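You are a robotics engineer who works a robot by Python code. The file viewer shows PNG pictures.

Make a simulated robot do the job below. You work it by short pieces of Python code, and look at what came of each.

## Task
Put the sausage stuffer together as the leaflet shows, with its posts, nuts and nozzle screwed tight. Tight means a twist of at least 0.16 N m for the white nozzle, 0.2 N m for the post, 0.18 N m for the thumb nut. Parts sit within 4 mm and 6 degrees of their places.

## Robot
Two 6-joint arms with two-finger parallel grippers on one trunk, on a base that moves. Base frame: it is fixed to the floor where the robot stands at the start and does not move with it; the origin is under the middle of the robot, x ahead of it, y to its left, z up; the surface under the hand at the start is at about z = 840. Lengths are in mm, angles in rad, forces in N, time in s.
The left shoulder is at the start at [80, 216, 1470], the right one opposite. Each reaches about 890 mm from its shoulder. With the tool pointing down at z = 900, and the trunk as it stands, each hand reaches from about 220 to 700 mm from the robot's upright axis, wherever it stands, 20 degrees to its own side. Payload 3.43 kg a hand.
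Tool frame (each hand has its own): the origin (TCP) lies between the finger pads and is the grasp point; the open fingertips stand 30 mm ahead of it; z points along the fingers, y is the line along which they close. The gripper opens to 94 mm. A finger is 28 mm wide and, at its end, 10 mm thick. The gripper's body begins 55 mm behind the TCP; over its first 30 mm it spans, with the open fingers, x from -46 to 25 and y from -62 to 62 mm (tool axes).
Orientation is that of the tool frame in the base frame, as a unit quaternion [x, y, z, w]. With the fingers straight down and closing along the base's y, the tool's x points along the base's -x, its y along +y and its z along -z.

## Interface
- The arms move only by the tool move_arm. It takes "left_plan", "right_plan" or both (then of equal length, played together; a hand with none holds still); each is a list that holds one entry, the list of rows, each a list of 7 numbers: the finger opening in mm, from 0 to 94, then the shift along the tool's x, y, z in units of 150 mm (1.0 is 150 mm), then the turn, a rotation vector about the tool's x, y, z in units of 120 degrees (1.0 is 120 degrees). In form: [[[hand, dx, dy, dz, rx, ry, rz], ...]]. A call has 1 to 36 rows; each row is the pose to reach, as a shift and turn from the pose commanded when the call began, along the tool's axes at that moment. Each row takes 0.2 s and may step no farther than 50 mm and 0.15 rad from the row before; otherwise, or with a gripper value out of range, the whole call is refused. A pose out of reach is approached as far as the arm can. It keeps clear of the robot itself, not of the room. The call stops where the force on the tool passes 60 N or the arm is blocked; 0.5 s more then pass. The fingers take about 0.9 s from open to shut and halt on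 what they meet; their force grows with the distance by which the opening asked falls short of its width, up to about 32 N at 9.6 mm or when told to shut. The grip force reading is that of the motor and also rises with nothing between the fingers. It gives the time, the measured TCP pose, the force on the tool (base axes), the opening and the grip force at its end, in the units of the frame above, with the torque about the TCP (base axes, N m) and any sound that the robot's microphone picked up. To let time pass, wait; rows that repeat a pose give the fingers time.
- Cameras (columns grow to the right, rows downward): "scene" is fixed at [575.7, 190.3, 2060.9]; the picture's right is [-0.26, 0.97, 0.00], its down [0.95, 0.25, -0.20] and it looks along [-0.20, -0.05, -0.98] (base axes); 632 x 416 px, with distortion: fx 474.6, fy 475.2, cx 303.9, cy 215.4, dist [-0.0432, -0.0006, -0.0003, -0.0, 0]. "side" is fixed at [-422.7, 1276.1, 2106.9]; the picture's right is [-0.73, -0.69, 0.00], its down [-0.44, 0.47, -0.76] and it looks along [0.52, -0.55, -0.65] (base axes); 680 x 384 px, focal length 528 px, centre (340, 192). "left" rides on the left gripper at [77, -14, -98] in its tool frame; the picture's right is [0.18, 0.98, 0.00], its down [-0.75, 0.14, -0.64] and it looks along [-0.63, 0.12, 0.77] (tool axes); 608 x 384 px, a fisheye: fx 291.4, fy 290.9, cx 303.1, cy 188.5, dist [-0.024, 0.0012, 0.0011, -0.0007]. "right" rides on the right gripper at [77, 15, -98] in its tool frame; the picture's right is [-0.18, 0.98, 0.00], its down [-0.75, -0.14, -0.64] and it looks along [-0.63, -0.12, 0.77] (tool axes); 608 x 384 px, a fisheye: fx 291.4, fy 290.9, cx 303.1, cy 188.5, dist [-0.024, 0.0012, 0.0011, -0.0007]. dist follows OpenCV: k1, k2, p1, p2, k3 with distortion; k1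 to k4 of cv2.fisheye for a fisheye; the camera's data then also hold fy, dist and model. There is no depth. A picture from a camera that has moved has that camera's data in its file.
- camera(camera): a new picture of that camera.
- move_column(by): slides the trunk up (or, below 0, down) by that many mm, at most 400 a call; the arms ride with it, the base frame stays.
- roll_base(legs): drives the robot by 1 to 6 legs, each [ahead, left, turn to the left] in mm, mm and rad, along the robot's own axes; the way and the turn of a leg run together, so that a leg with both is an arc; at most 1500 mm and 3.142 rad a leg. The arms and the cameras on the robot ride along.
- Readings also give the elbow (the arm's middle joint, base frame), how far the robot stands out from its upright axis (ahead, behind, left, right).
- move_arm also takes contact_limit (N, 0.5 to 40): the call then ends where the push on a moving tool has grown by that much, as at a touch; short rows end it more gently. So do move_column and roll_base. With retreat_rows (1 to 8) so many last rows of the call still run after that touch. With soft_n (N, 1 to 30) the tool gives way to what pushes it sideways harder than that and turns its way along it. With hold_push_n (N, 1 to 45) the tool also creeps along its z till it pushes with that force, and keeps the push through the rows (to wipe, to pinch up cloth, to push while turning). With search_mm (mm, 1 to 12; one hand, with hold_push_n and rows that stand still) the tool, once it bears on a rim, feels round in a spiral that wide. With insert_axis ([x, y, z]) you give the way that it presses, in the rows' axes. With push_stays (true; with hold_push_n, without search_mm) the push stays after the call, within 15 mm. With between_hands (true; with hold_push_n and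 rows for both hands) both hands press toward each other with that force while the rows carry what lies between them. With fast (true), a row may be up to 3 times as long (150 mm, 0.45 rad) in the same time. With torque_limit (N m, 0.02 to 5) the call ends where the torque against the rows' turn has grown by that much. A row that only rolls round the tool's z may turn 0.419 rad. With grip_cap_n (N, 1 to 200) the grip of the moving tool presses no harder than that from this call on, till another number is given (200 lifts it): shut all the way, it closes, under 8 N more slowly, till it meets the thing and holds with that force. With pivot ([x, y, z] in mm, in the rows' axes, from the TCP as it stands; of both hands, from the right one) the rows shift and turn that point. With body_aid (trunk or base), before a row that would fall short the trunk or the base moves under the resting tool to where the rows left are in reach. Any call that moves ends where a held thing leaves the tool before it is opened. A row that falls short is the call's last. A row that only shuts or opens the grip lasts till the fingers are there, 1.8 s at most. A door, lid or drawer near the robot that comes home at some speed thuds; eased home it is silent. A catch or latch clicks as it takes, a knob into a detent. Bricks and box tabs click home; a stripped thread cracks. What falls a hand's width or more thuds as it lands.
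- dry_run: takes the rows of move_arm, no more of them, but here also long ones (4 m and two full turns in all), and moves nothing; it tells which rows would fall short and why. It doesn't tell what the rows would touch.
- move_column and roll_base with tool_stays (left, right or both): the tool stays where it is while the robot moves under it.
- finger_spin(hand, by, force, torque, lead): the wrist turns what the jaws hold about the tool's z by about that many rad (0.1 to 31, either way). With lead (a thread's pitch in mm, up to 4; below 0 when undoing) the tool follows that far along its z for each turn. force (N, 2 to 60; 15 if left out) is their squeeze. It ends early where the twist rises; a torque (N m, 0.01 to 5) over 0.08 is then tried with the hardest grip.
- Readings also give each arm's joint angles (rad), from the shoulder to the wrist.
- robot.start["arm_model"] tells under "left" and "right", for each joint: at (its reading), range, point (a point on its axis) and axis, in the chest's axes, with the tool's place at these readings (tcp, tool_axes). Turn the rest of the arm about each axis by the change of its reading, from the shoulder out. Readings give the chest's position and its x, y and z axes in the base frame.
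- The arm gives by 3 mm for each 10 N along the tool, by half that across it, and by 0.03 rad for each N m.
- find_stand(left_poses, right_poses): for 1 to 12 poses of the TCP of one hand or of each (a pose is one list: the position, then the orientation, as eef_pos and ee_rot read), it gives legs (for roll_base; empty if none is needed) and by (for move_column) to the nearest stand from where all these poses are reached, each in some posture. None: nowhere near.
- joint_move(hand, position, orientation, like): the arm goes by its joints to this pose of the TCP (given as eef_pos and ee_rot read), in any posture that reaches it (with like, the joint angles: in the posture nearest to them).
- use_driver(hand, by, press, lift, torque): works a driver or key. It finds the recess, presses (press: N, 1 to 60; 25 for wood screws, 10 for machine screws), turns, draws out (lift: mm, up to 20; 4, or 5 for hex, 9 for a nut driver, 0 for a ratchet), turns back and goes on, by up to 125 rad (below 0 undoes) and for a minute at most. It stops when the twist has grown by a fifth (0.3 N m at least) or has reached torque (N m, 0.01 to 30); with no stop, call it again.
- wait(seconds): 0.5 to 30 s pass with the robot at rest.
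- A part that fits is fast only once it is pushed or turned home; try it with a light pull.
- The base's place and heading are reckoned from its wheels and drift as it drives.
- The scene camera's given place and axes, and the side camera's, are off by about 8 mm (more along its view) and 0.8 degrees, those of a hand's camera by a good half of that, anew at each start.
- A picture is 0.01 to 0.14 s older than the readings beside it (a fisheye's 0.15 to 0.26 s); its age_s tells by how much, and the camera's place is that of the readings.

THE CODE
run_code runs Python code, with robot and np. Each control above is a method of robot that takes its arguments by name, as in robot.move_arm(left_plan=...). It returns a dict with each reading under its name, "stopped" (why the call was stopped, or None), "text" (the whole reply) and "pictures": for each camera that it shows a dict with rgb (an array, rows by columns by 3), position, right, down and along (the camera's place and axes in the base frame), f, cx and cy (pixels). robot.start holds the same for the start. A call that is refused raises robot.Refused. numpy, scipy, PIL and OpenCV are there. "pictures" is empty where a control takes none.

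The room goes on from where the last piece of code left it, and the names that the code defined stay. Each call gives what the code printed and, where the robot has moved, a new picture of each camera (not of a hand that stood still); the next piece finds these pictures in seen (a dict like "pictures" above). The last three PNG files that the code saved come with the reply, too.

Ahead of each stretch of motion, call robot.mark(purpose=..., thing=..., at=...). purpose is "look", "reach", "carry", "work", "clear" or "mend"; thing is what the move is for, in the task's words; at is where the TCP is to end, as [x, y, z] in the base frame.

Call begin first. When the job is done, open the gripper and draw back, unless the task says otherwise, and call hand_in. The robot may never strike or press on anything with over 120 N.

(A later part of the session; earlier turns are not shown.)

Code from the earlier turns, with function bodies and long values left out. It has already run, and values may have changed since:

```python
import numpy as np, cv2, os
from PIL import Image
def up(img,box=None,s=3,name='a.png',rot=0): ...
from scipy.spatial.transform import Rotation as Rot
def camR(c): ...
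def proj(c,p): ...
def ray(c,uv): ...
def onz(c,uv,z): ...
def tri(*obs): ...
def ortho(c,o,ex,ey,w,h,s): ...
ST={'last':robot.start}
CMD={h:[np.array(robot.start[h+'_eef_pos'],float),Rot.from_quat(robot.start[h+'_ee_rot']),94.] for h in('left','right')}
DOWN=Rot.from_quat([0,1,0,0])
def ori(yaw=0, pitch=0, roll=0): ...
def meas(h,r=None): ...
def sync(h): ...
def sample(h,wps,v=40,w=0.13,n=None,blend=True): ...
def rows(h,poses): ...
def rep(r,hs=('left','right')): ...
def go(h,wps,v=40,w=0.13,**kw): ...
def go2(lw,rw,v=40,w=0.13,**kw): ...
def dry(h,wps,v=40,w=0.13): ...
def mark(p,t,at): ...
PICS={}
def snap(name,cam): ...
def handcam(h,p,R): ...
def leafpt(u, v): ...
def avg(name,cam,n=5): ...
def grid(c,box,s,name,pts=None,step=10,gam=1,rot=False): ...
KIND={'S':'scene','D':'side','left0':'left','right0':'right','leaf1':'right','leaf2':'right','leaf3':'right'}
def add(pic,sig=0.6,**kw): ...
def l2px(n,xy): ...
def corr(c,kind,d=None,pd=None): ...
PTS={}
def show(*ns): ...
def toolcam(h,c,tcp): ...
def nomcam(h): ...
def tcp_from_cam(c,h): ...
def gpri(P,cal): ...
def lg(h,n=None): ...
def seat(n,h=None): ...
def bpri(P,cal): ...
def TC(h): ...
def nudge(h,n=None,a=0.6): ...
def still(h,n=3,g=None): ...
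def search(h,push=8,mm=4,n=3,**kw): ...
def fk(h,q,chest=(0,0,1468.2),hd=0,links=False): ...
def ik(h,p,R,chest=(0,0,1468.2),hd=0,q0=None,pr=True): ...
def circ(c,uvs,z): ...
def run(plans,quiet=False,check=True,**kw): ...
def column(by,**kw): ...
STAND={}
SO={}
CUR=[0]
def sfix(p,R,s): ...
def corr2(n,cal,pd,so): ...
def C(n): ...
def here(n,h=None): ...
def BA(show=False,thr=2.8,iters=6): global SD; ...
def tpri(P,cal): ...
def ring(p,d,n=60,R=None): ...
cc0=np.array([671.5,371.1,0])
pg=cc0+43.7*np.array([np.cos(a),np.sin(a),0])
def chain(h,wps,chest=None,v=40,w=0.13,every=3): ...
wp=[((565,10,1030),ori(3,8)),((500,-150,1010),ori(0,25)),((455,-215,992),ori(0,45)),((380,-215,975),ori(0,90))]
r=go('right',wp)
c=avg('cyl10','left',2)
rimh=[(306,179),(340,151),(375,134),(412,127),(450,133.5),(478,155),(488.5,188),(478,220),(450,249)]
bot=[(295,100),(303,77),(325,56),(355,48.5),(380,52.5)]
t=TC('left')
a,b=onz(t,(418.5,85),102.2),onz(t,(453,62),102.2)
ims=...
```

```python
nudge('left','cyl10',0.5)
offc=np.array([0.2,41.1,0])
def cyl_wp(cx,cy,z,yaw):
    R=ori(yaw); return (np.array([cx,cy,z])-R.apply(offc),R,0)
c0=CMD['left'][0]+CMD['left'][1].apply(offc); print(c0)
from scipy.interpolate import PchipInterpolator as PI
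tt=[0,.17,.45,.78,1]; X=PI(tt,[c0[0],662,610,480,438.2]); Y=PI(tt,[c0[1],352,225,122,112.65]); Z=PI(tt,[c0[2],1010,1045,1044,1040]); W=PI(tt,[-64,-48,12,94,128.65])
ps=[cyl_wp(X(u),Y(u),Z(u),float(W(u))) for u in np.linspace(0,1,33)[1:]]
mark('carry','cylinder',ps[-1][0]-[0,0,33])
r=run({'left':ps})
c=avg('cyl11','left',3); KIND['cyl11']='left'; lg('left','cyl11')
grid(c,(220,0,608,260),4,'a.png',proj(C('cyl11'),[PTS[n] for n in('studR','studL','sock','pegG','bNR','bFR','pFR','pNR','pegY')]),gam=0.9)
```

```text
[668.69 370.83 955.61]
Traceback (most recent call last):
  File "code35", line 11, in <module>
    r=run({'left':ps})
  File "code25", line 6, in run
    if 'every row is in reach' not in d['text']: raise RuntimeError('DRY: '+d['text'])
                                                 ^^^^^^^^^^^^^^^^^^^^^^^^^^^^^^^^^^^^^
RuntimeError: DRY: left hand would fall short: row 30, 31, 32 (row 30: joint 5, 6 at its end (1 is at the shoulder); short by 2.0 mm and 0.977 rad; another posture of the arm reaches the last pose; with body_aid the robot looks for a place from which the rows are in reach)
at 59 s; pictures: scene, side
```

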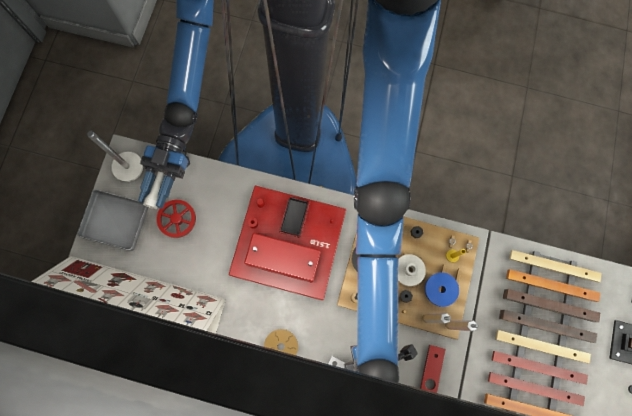

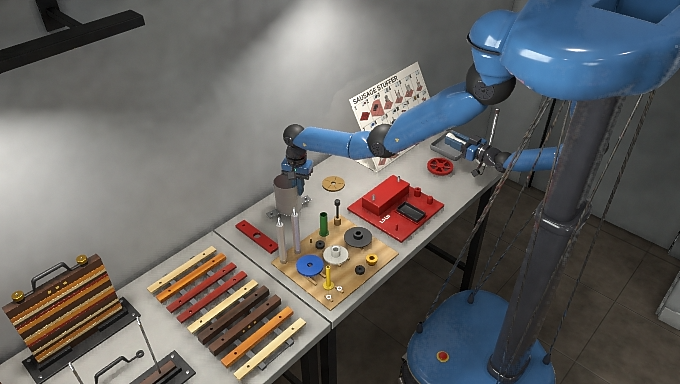

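```python
def rows(h,poses):
    p0,R0,_=CMD[h]; out=[]; prev=np.zeros(3)
    for p,R,g in poses:
        v=(R0.inv()*R).as_rotvec(); n=np.linalg.norm(v)
        if n>1e-6:
            v=min([v*(n+2*np.pi*k)/n for k in(-1,0,1)],key=lambda u:np.linalg.norm(u-prev))
        prev=v
        out.append([float(np.clip(g,0,94))]+list(map(float,R0.inv().apply(p-p0)/150))+list(map(float,v/(2*np.pi/3))))
    return out
q=None
for i,(p,R,g) in enumerate(ps): q,e=ik('left',p,R,np.array(ST['last']['chest position']),q0=q,pr=i>25)
print(robot.dry_run(left_plan=[rows('left',ps)])['text'])
```

```text
left [ 504.  129. 1043.] q [-0.2   0.25  1.71  0.   -1.96  2.05] err 0.0 elbow [ 203.  191. 1162.]
left [ 497.  131. 1043.] q [-0.2   0.22  1.74  0.   -1.97  2.14] err 0.0 elbow [ 196.  193. 1159.]
left [ 489.  133. 1042.] q [-0.2   0.2   1.77  0.   -1.97  2.22] err 0.0 elbow [ 189.  194. 1157.]
left [ 482.  135. 1041.] q [-0.2   0.18  1.79  0.   -1.98  2.3 ] err 0.0 elbow [ 182.  196. 1155.]
left [ 476.  136. 1041.] q [-0.2   0.17  1.81  0.   -1.98  2.38] err 0.0 elbow [ 176.  197. 1153.]
left [ 470.  138. 1040.] q [-0.2   0.15  1.83  0.   -1.98  2.44] err 0.0 elbow [ 170.  198. 1152.]
every row is in reach
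at 59 s; pictures: scene, side
```

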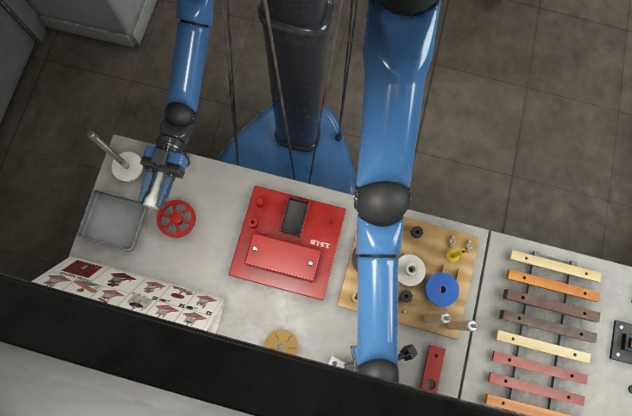

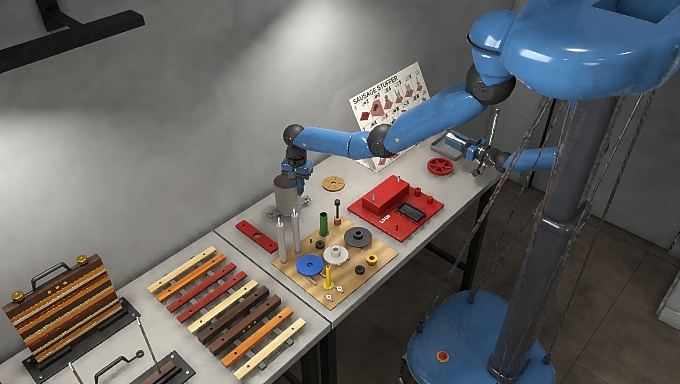

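```python
mark('carry','cylinder',ps[-1][0]-[0,0,33])
r=run({'left':ps},check=False)
c=avg('cyl11','left',3); KIND['cyl11']='left'; lg('left','cyl11')
grid(c,(220,0,608,260),4,'a.png',proj(C('cyl11'),[PTS[n] for n in('studR','studL','sock','pegG','bNR','bFR','pFR','pNR','pegY')]),gam=0.9)
```

```text
t 65.6 stopped: None
  left [ 470.7  137.2 1042.5] z [-0.003, 0.004, -1.0] yaw 128.6 F [1.5, -0.1, -6.3] M [0.12, -0.27, 0.02] w 5.6 gf 31.8 q [-0.199, 0.161, 0.0, 1.833, -0.003, -1.995, 2.442]
  > left joints allow a turn about the tool's z of: [5.411, -0.524]
read-cmd / cam-cmd [ 0.53 -1.28  2.5 ] [ 0.2   0.16 -0.09] [1.53 1.5  2.4 ] [ 0.37  0.26 -0.07]
at 66 s; pictures: scene, right, left, side, a.png
```

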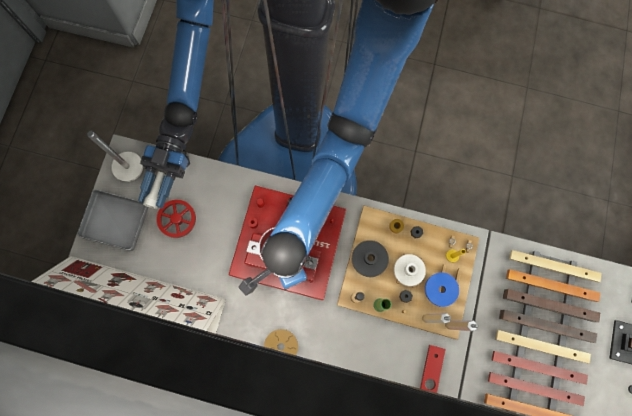

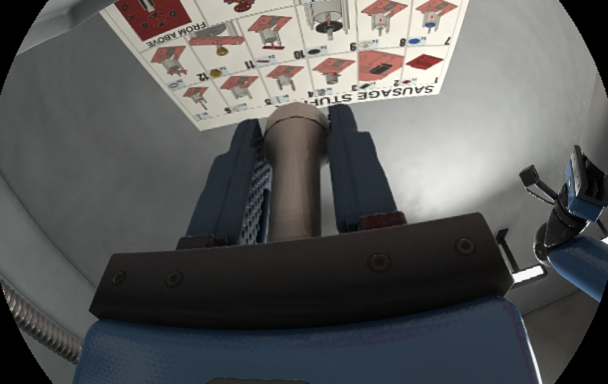

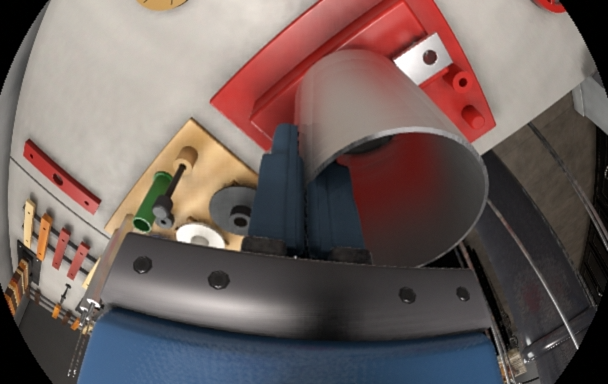

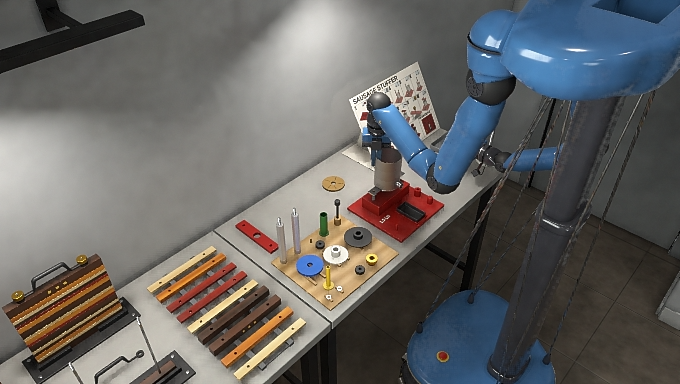

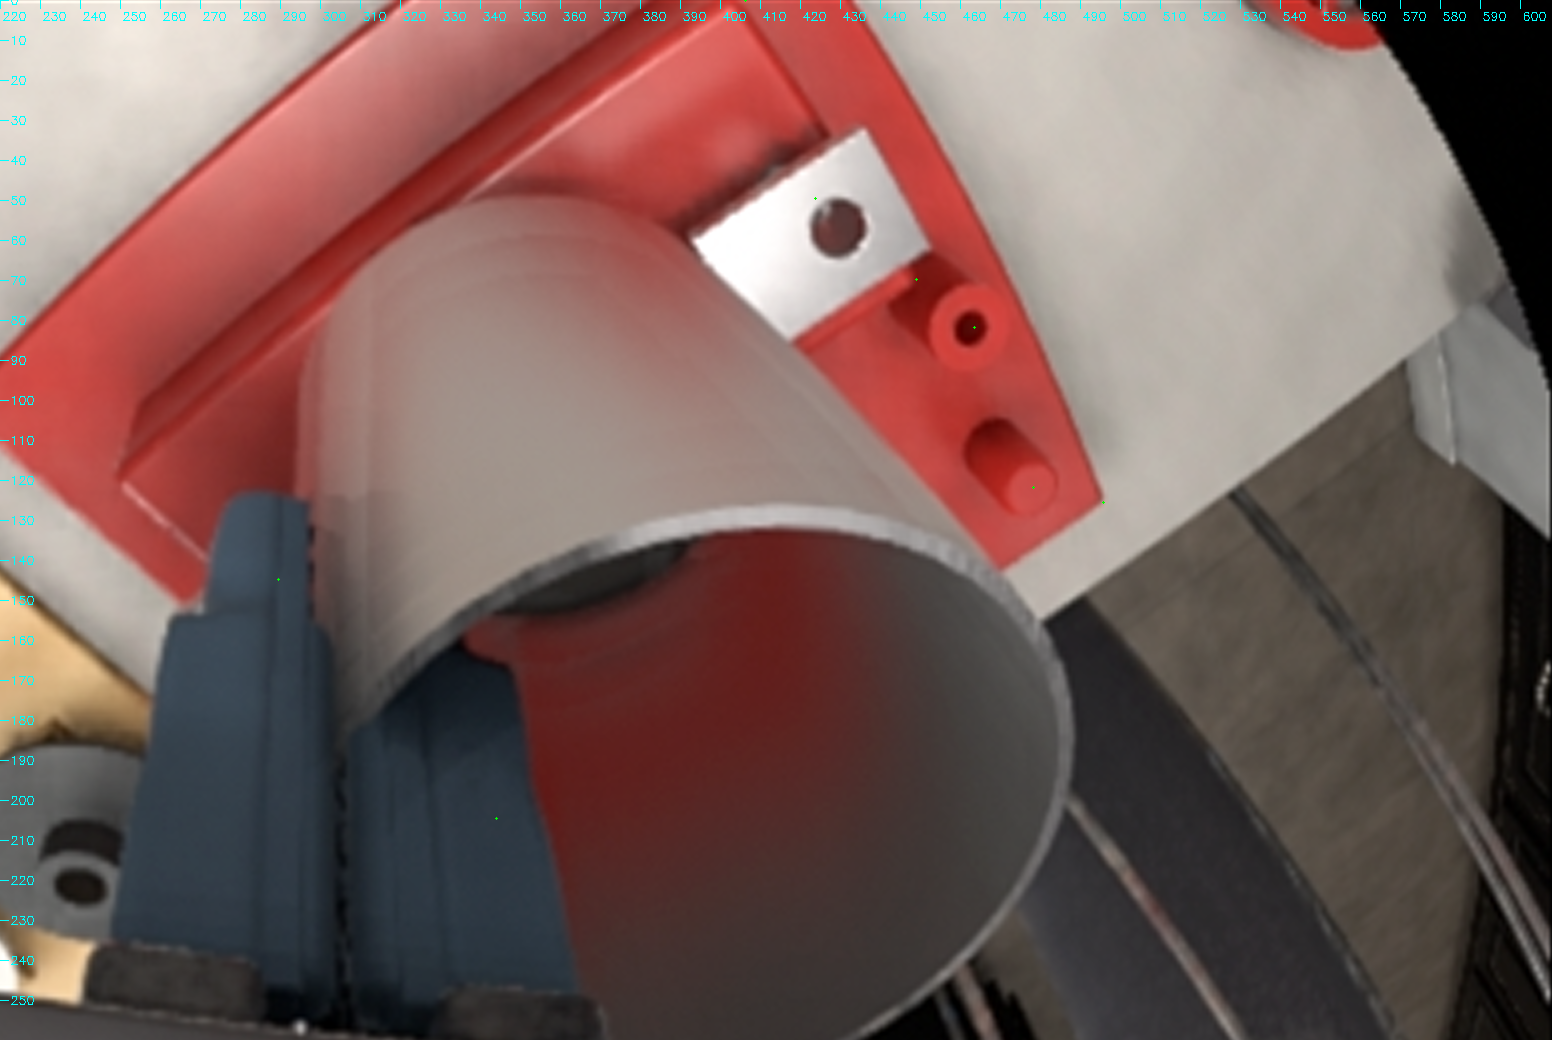

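```python
add('cyl11',0.6,sock=(462.5,81.7),pegG=(477.7,121.5),bNR=(495.7,124.5),pFL=(249.7,118.5),lid=(239.7,221.5),pNR=(448,69.5))
add('cyl11',1.0,bFL=(209.5,101),wFR=(191,117.5))
BA(); lg('left','cyl11'); p,R=here('cyl11')
e1=onz(TC('left'),(429.4,56.7),102.2); e2=e1-140*np.array([np.cos(np.radians(38.65)),np.sin(np.radians(38.65)),0])
print(p+R.apply(e1),p+R.apply(e2)); show('studR','studL')
s=avg('S3','scene',6)
grid(s,(235,225,335,285),14,'a.png',proj(C('S'),[p+R.apply(e1),p+R.apply(e2)]))
grid(avg('D3','side',6),(355,140,425,215),14,'b.png',proj(C('D'),[p+R.apply(e1),p+R.apply(e2),PTS['studL']]))
```

```text
cost 133 n 744 [('cyl3', 'cork', [-1.7, 1.1])]
read-cmd / cam-cmd [ 0.53 -1.28  2.5 ] [ 0.2   0.16 -0.09] [1.61 1.26 2.47] [ 0.27  0.28 -0.2 ]
[439.08  44.76 939.98] [439.56 184.76 940.63]
studR [438.2  42.3 920.2] [0.7 0.6 1.1]
studL [437.9 183.1 920.2] [0.6 0.6 1. ]
at 66 s; pictures: a.png, b.png
```

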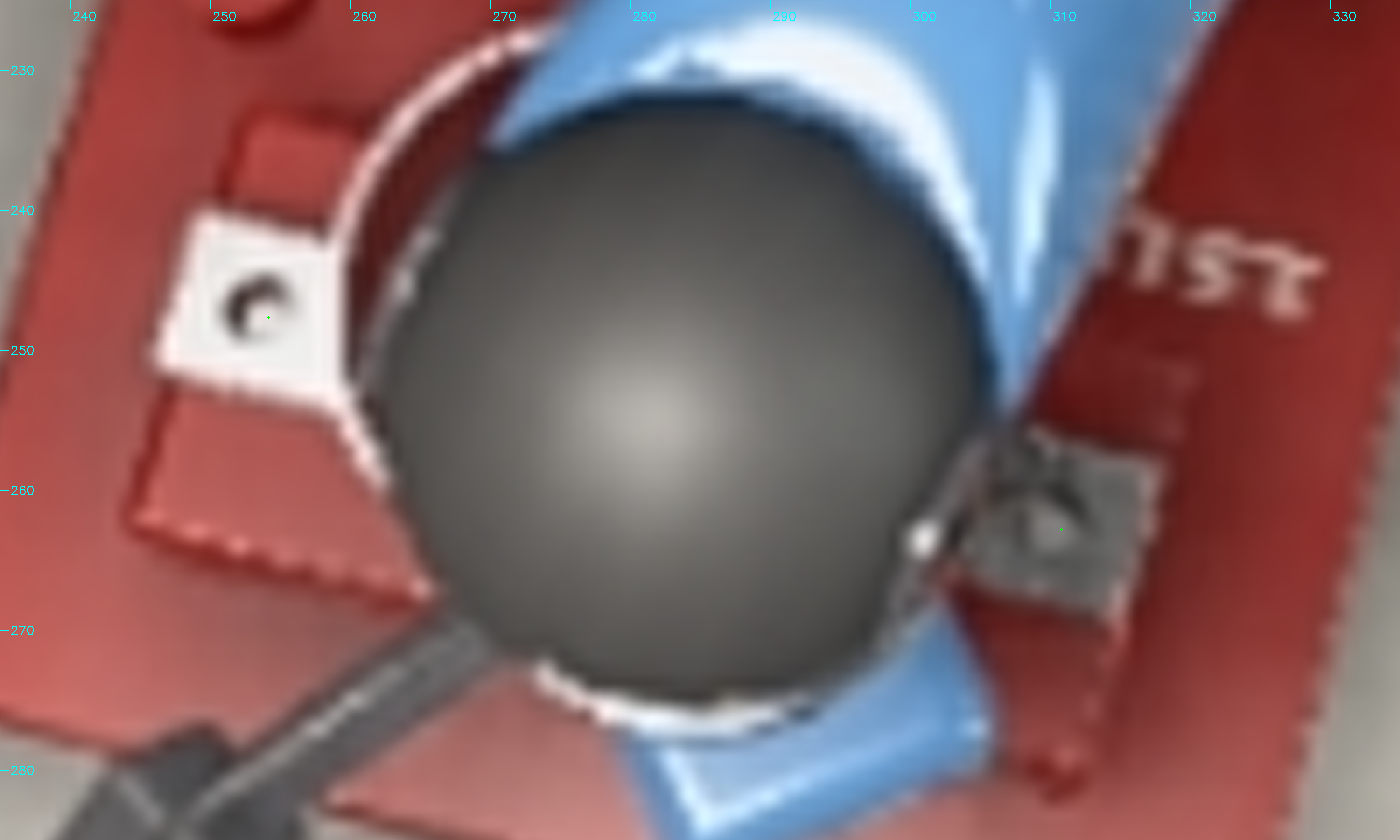

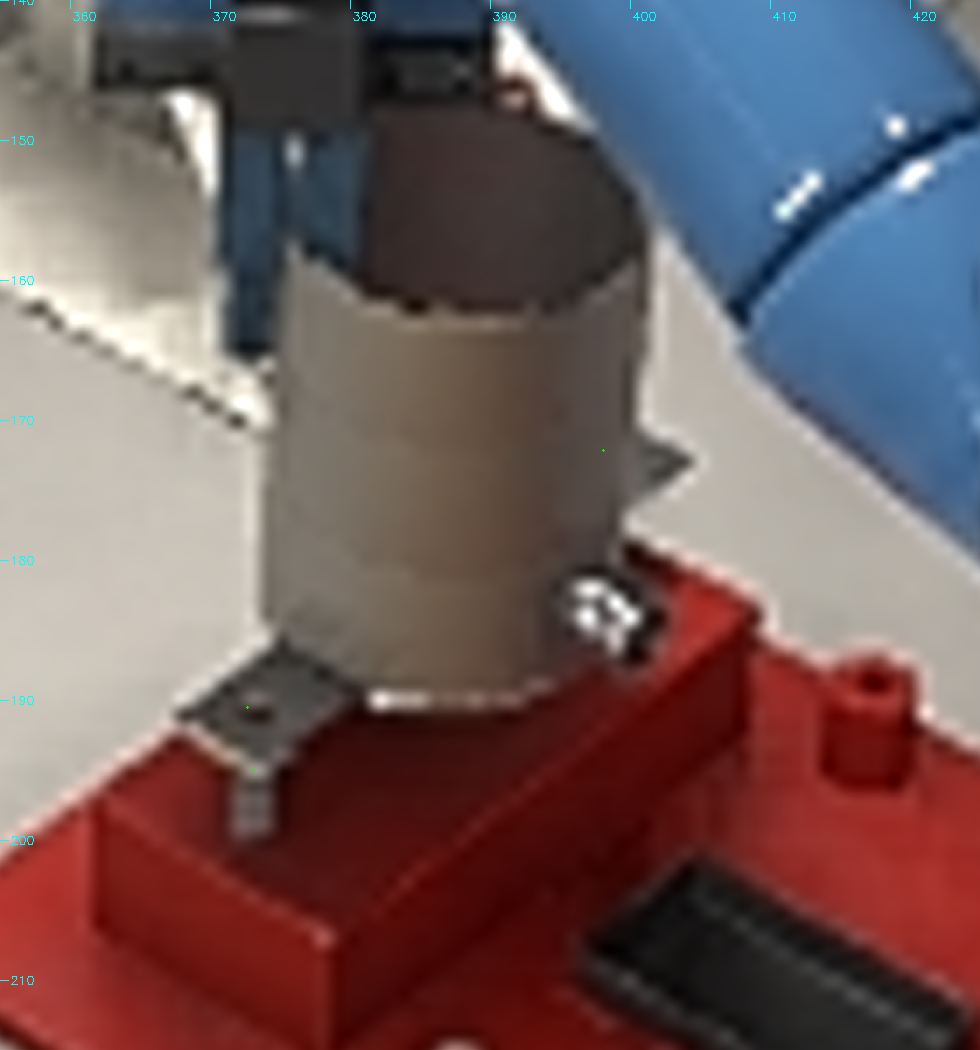

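```python
p=CMD['left'][0].copy()
r=go('left',[(p+[-0.6,-1.0,-10],None,0,5),(p+[-0.6,-1.0,-40],None,0,3)],contact_limit=7)
c=avg('cyl12','left',3); KIND['cyl12']='left'; lg('left','cyl12')
grid(c,(300,0,540,180),6,'a.png',proj(C('cyl12'),[PTS[n] for n in('studR','studL','sock','pegG','bNR','bFR','pFR','pNR','pegY')]),gam=1.0)
```

```text
t 67.4 stopped: stopped in row 6 (left hand): the force on the tool changed by as much as was asked; the commanded pose now lies on the row's line, as far along as the tool got
  left [ 469.8  139.4 1029.7] z [-0.003, -0.007, -1.0] yaw 128.5 F [0.6, 0.7, -3.6] M [0.07, -0.27, 0.0] w 5.6 gf 32.2 q [-0.192, 0.147, 0.0, 1.808, 0.007, -1.958, 2.436]
  > left joints allow a turn about the tool's z of: [5.411, -0.524]
  > stopped in row 6 (left hand): the force on the tool changed by as much as was asked; the commanded pose now lies on the row's line, as far along as the tool got
read-cmd / cam-cmd [0. 0. 0.] [0. 0. 0.] [ 0.19 -0.51 -0.72] [0.19 0.06 0.02]
at 67 s; pictures: scene, left, side, a.png
```

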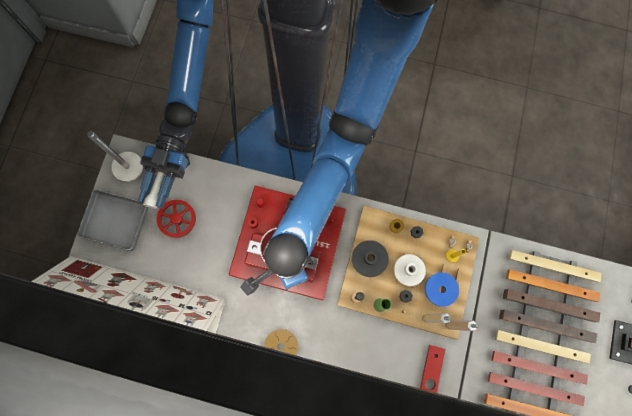

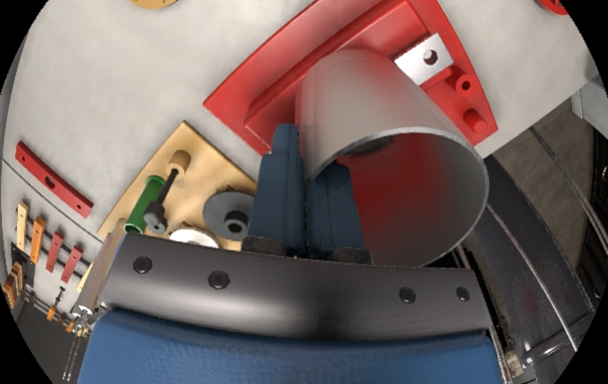

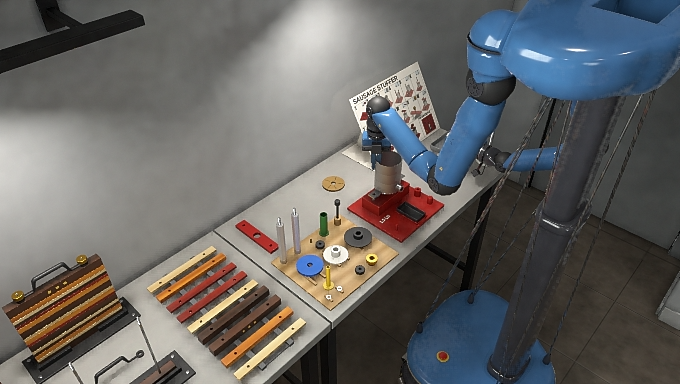

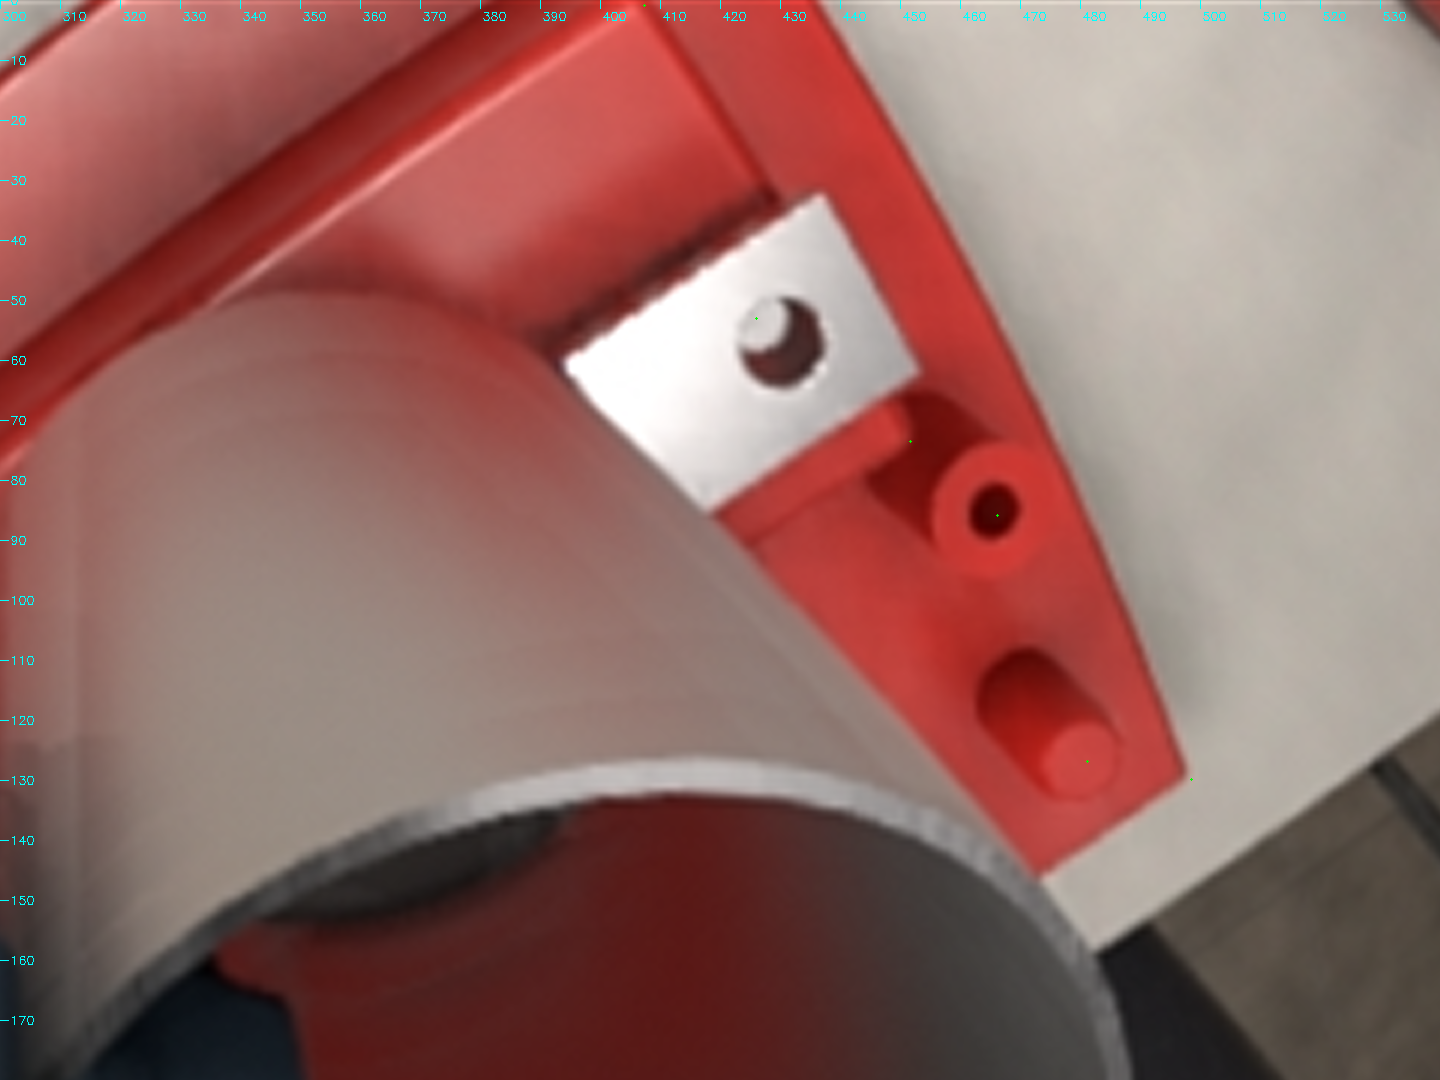

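```python
t=TC('left'); p,R=here('cyl12')
print('stud - hole',R.apply(onz(t,(426.3,53.3),106.8)-onz(t,(430.2,57),102.2)))
s=avg('S3','scene',8)
grid(s,(240,232,325,275),18,'a.png',proj(C('S'),[PTS['studR'],PTS['studL']]))
```

```text
stud - hole [ 2.13  0.14 -4.61]
at 67 s; pictures: a.png
```

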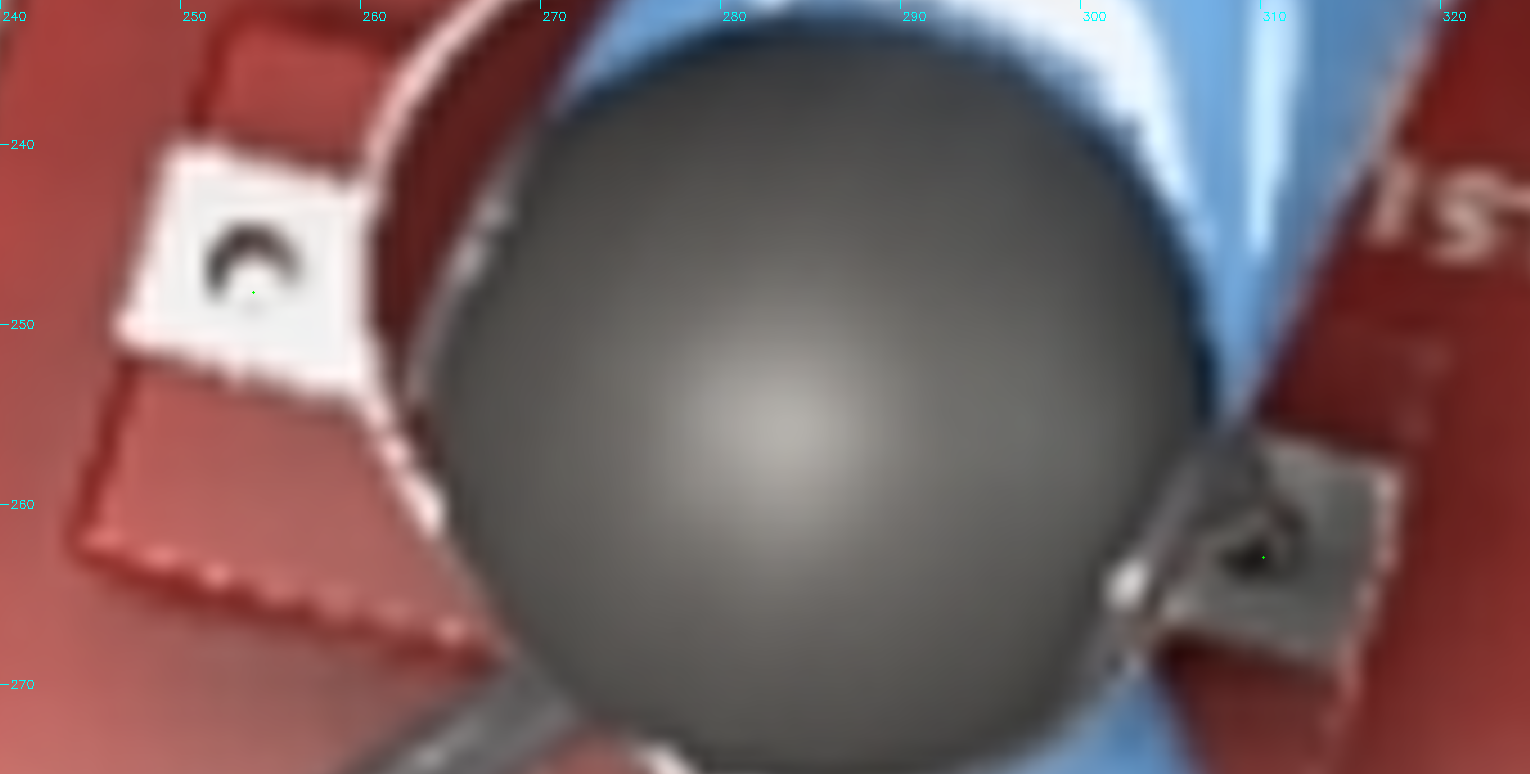

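```python
p=CMD['left'][0].copy()
r=go('left',[(p+[2.2,0,1.0],None,0,1.5),(p+[2.2,0,-27],None,0,3)],contact_limit=7)
c=avg('cyl13','left',3); KIND['cyl13']='left'; lg('left','cyl13')
grid(c,(300,0,540,180),6,'a.png',proj(C('cyl13'),[PTS[n] for n in('studR','studL','sock','pegG','bNR','bFR','pFR','pNR','pegY')]),gam=1.0)
```

```text
t 70.2 stopped: stopped in row 12 (left hand): the force on the tool changed by as much as was asked; the commanded pose now lies on the row's line, as far along as the tool got
  left [ 472.4  137.9 1009.6] z [-0.005, -0.002, -1.0] yaw 128.5 F [0.4, -0.3, -4.5] M [-0.07, -0.11, -0.05] w 5.6 gf 32.1 q [-0.195, 0.141, 0.0, 1.752, 0.002, -1.897, 2.438]
  > left joints allow a turn about the tool's z of: [5.411, -0.524]
  > stopped in row 12 (left hand): the force on the tool changed by as much as was asked; the commanded pose now lies on the row's line, as far along as the tool got
read-cmd / cam-cmd [0. 0. 0.] [0. 0. 0.] [-0.88  1.09 -0.37] [ 0.14 -0.01  0.04]
at 70 s; pictures: scene, left, side, a.png
```

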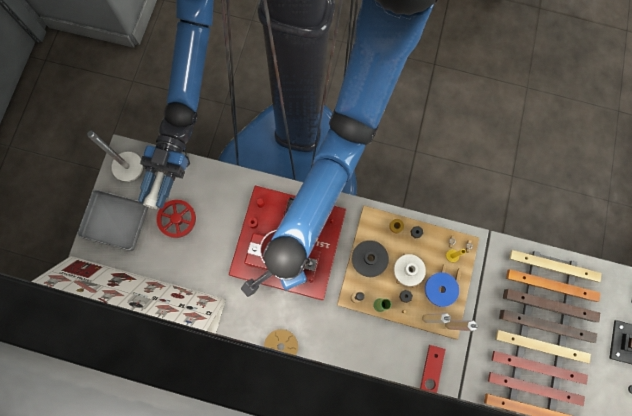

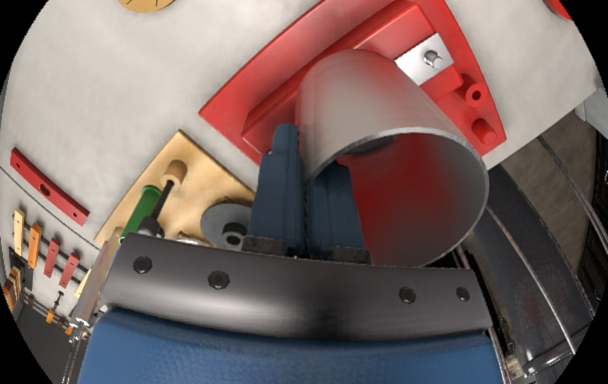

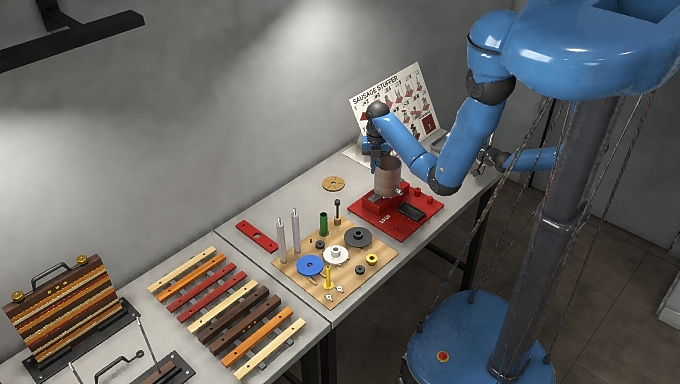

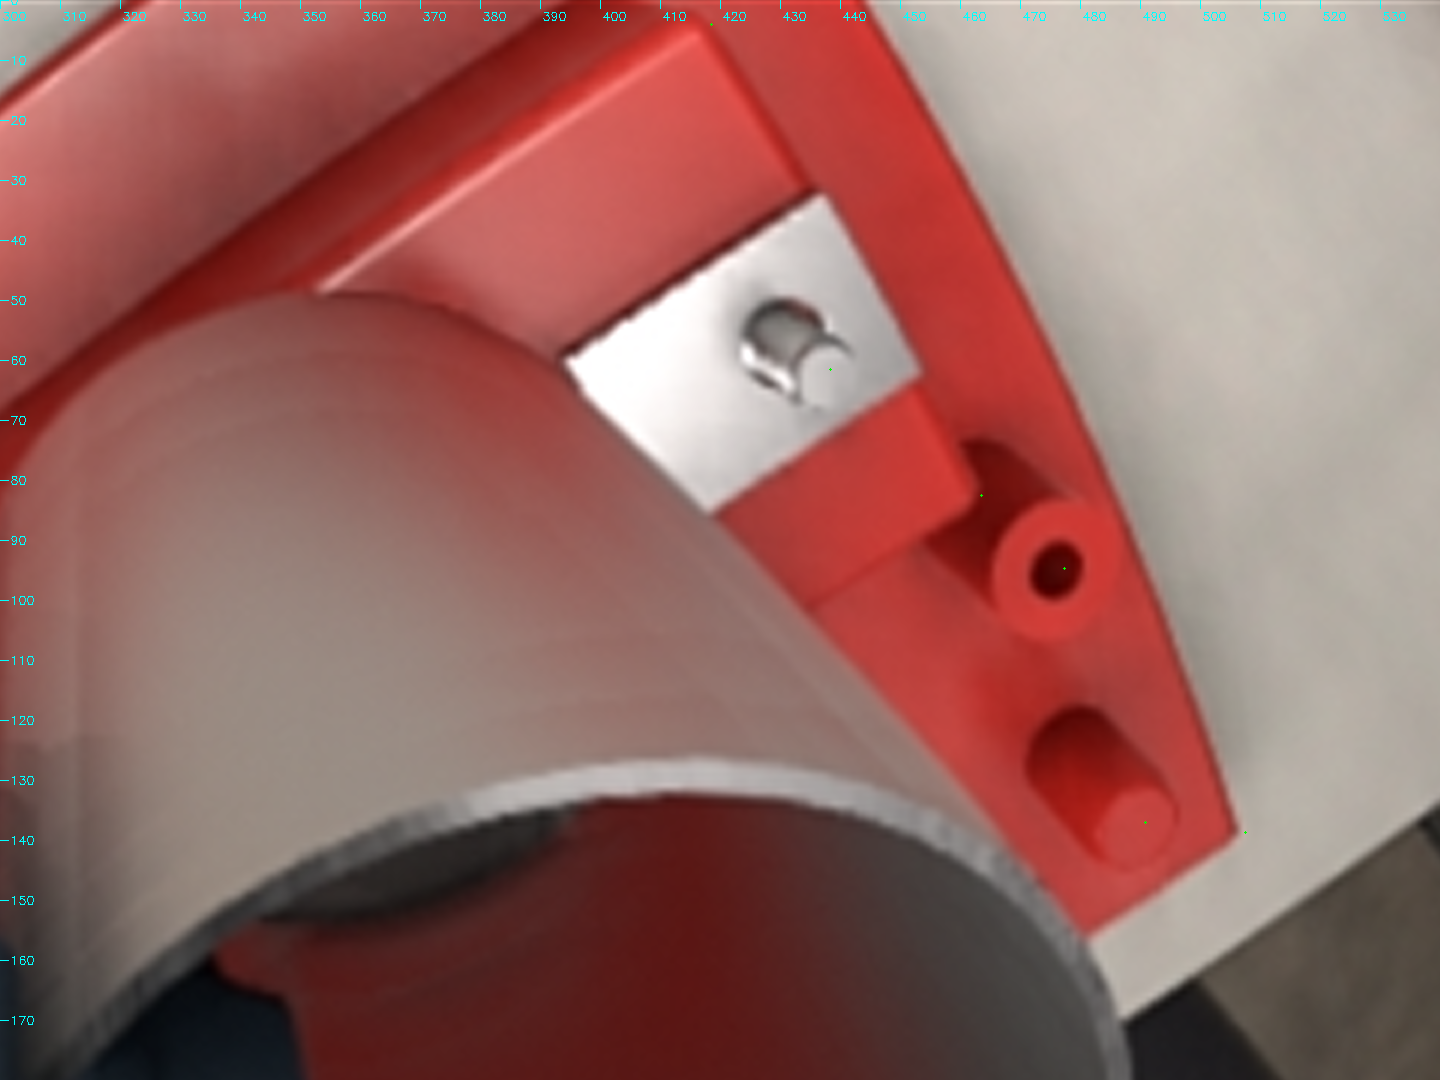

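```python
def lean(R,az,deg):
    a=np.radians(az); return Rot.from_rotvec(np.radians(deg)*np.array([np.sin(a),-np.cos(a),0]))*R
print(lean(DOWN,0,10).as_matrix()[:,2])
hx=np.array([onz(C('left3'),uv,1012.5) for uv in[(485.5,66),(492,49),(507,47),(516,59.5),(510,74.5),(495.5,76.5)]]); m=hx.mean(0)
print(m,np.linalg.norm(hx-m,axis=1),np.degrees(np.arctan2((hx-m)[:,1],(hx-m)[:,0]))%60)
p,R,_=CMD['left']; p=p.copy()
mark('clear','cylinder',p+[10,0,60])
r=go('left',[(p,R,26),(p,R,26),(p+[0,0,28],R,26,14),(p+[1,0,58],lean(R,-11,9),26,14)],quiet=True)
c=avg('cyl14','left',2); KIND['cyl14']='left'
mark('reach','post',(490,500,1000))
r=go('left',[((530,185,1085),lean(ori(75),0,6),36),((625,285,1092),ori(-10),44)],w=0.145)
c=avg('pre1','left',2); KIND['pre1']='left'
s=avg('S3','scene',6); d=avg('D3','side',6)
grid(s,(225,180,350,305),10,'a.png')
grid(d,(345,140,450,245),12,'b.png')
```

```text
[ 0.17  0.   -0.98]
[ 490.29  500.78 1012.5 ] [12.38 12.48 11.3  12.08 12.58 10.97] [57.97 57.91 59.52 55.85 59.26 58.59]
t 77.8 stopped: None
  left [ 625.1  286.6 1094.1] z [0.004, 0.006, -1.0] yaw -9.8 F [-0.1, -0.1, -0.4] M [-0.02, 0.0, 0.01] w 43.8 gf 0.0 q [0.126, 0.604, 0.0, 1.314, -0.007, -1.911, -0.298]
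  > left joints allow a turn about the tool's z of: [2.618, -3.316]
at 78 s; pictures: scene, right, left, side, a.png, b.png
```

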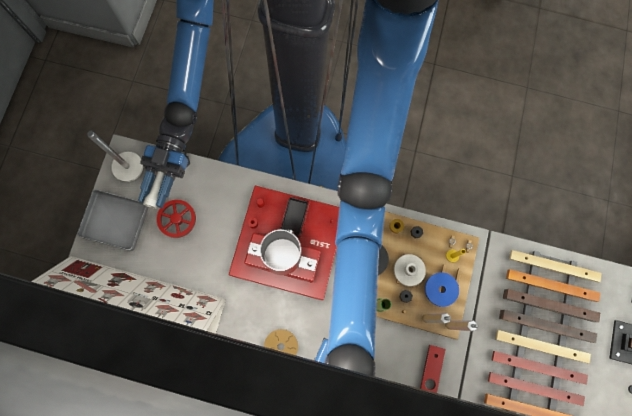

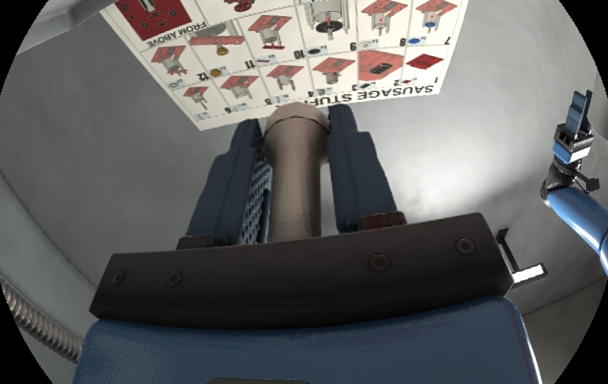

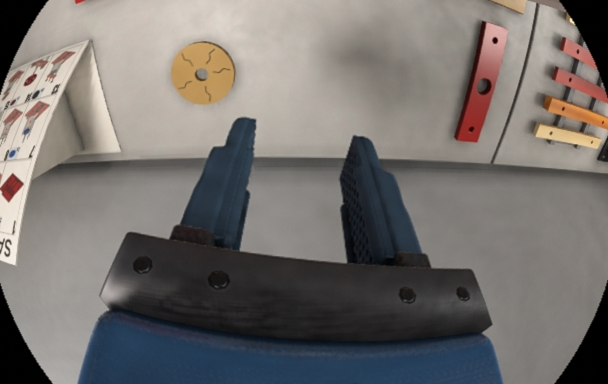

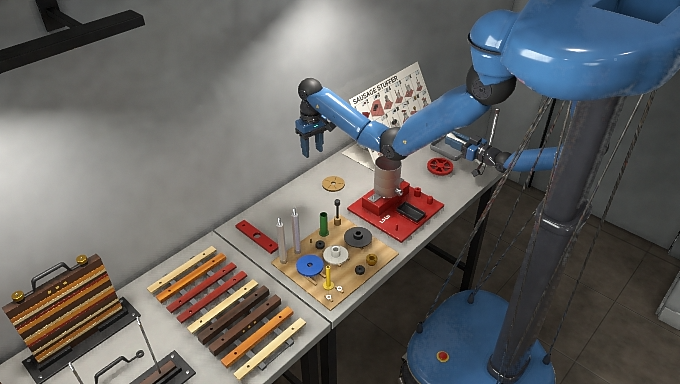

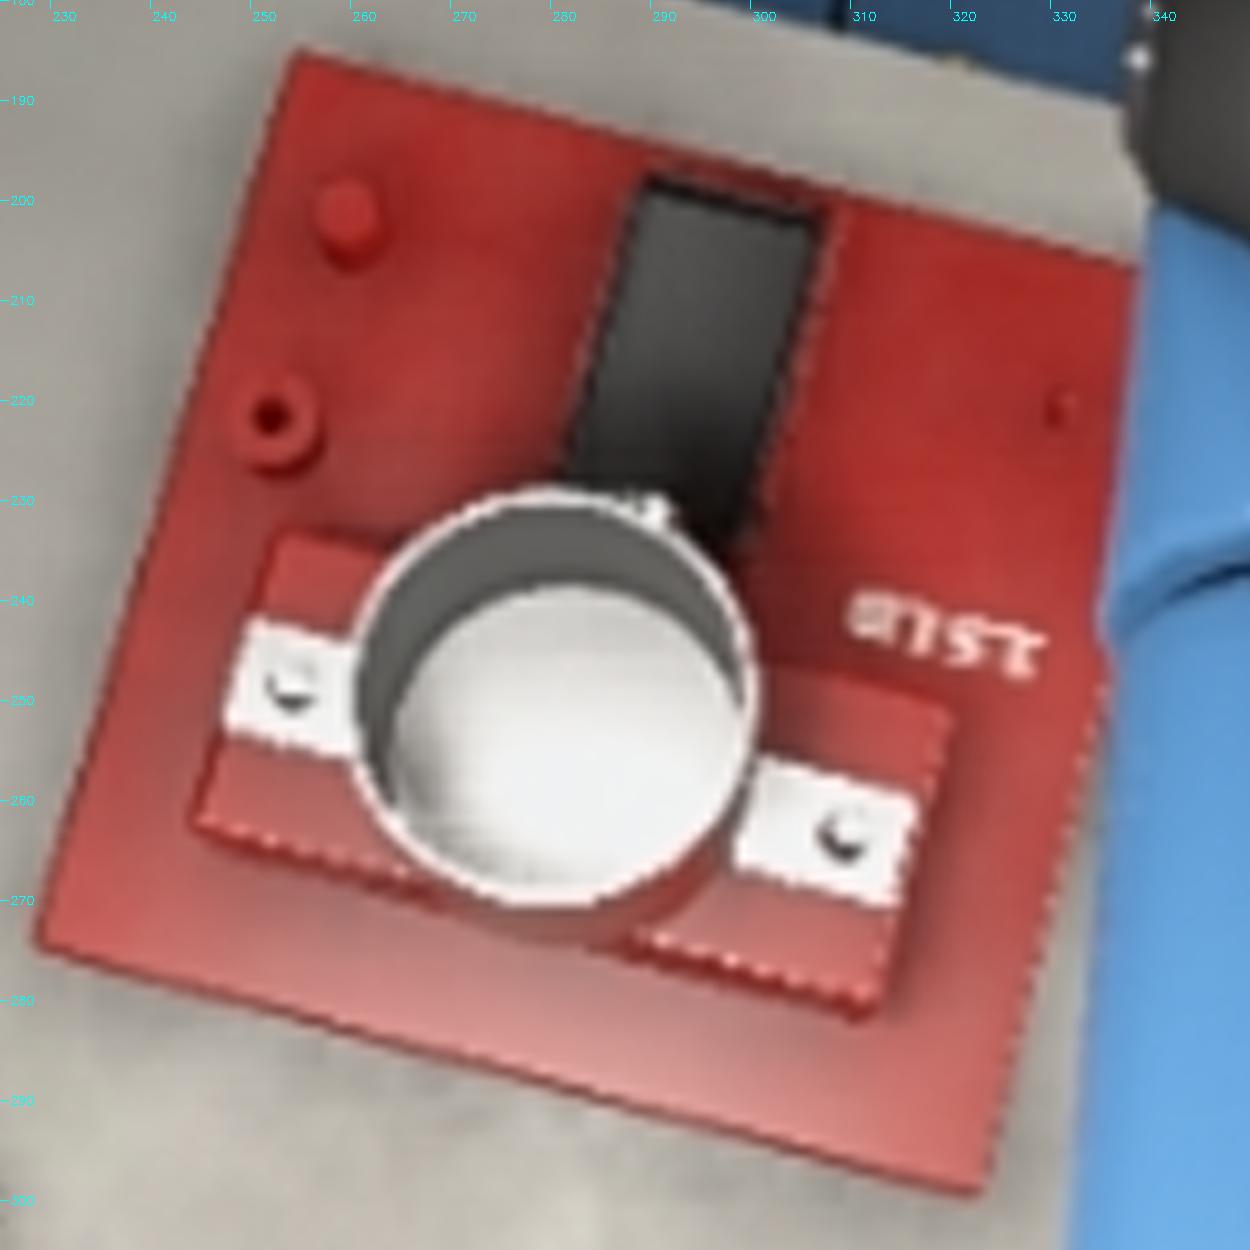

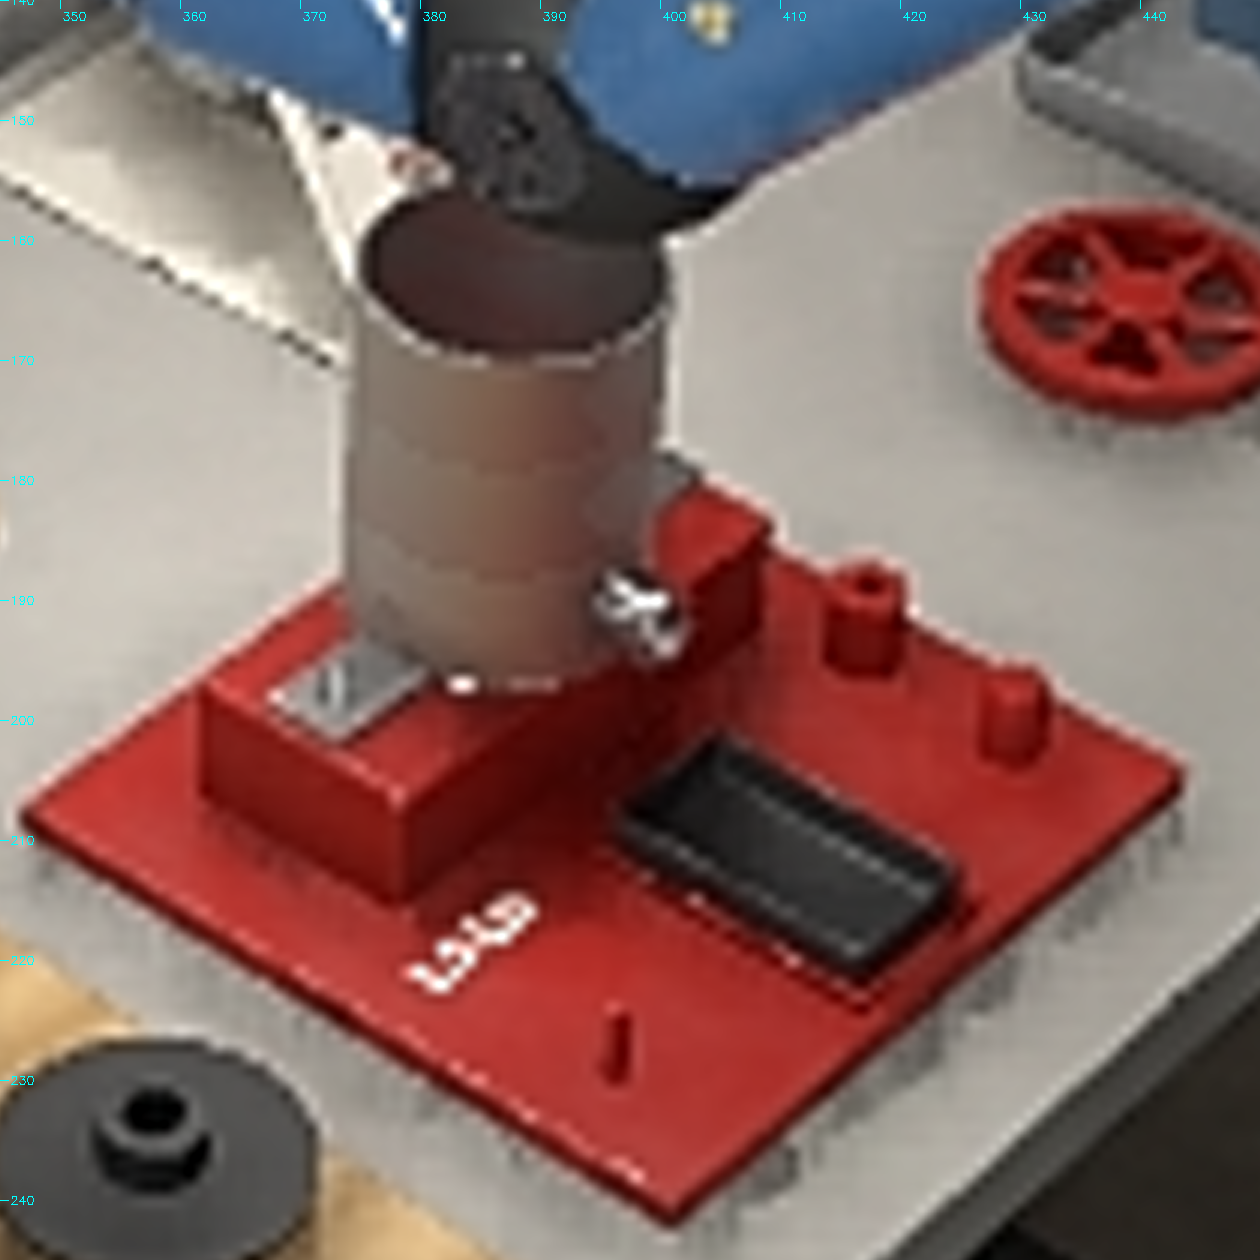

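```python
def meas(h,r=None):
    r=r or ST['last']; p,R=np.array(r[h+'_eef_pos'],float),Rot.from_quat(r[h+'_ee_rot'])
    if r is not robot.start and CUR[0] in SO: p,R=sfix(p,R,SO[CUR[0]])
    return p,R
def hp(n,h,k=3):
    c=avg(n,h,k); KIND[n]=h; STAND[n]=CUR[0]; return c
mark('reach','post',(490,500,1092))
r=robot.roll_base(legs=[[-135,215,0]]); ST['last']=r
CUR[0]=1; SO[1]=np.zeros(3)
print(r['robot x, y, heading'],r['chest position']); rep(r)
for h in CMD: sync(h)
c=hp('p1a','left',4)
grid(c,(20,0,560,250),3,'a.png',proj(C('p1a'),[PTS[n] for n in('post1','post2','green','prick','nutA','barN','barC','barF','studL','cork','blue','white','bFL','wFR','wFL')]),gam=0.9)
```

```text
[-140.4, 207.1, 0.006] [-138.2, 205.1, 1503.4]
t 80.2 stopped: None
  left [ 484.2  494.4 1094.5] z [0.005, 0.01, -1.0] yaw -9.4 F [0.9, 0.2, -0.1] M [0.01, -0.02, 0.03] w 43.8 gf 0.0 q [0.126, 0.604, 0.0, 1.314, -0.007, -1.911, -0.298]
  right [239.   -9.5 977.1] z [1.0, 0.007, -0.003] yaw 0.4 F [0.3, -0.9, -0.9] M [0.0, 0.01, 0.01] w 32.2 gf 25.0 q [0.007, -0.553, 0.0, 1.573, -0.016, 0.548, 0.016]
at 80 s; pictures: scene, right, left, side, a.png
```

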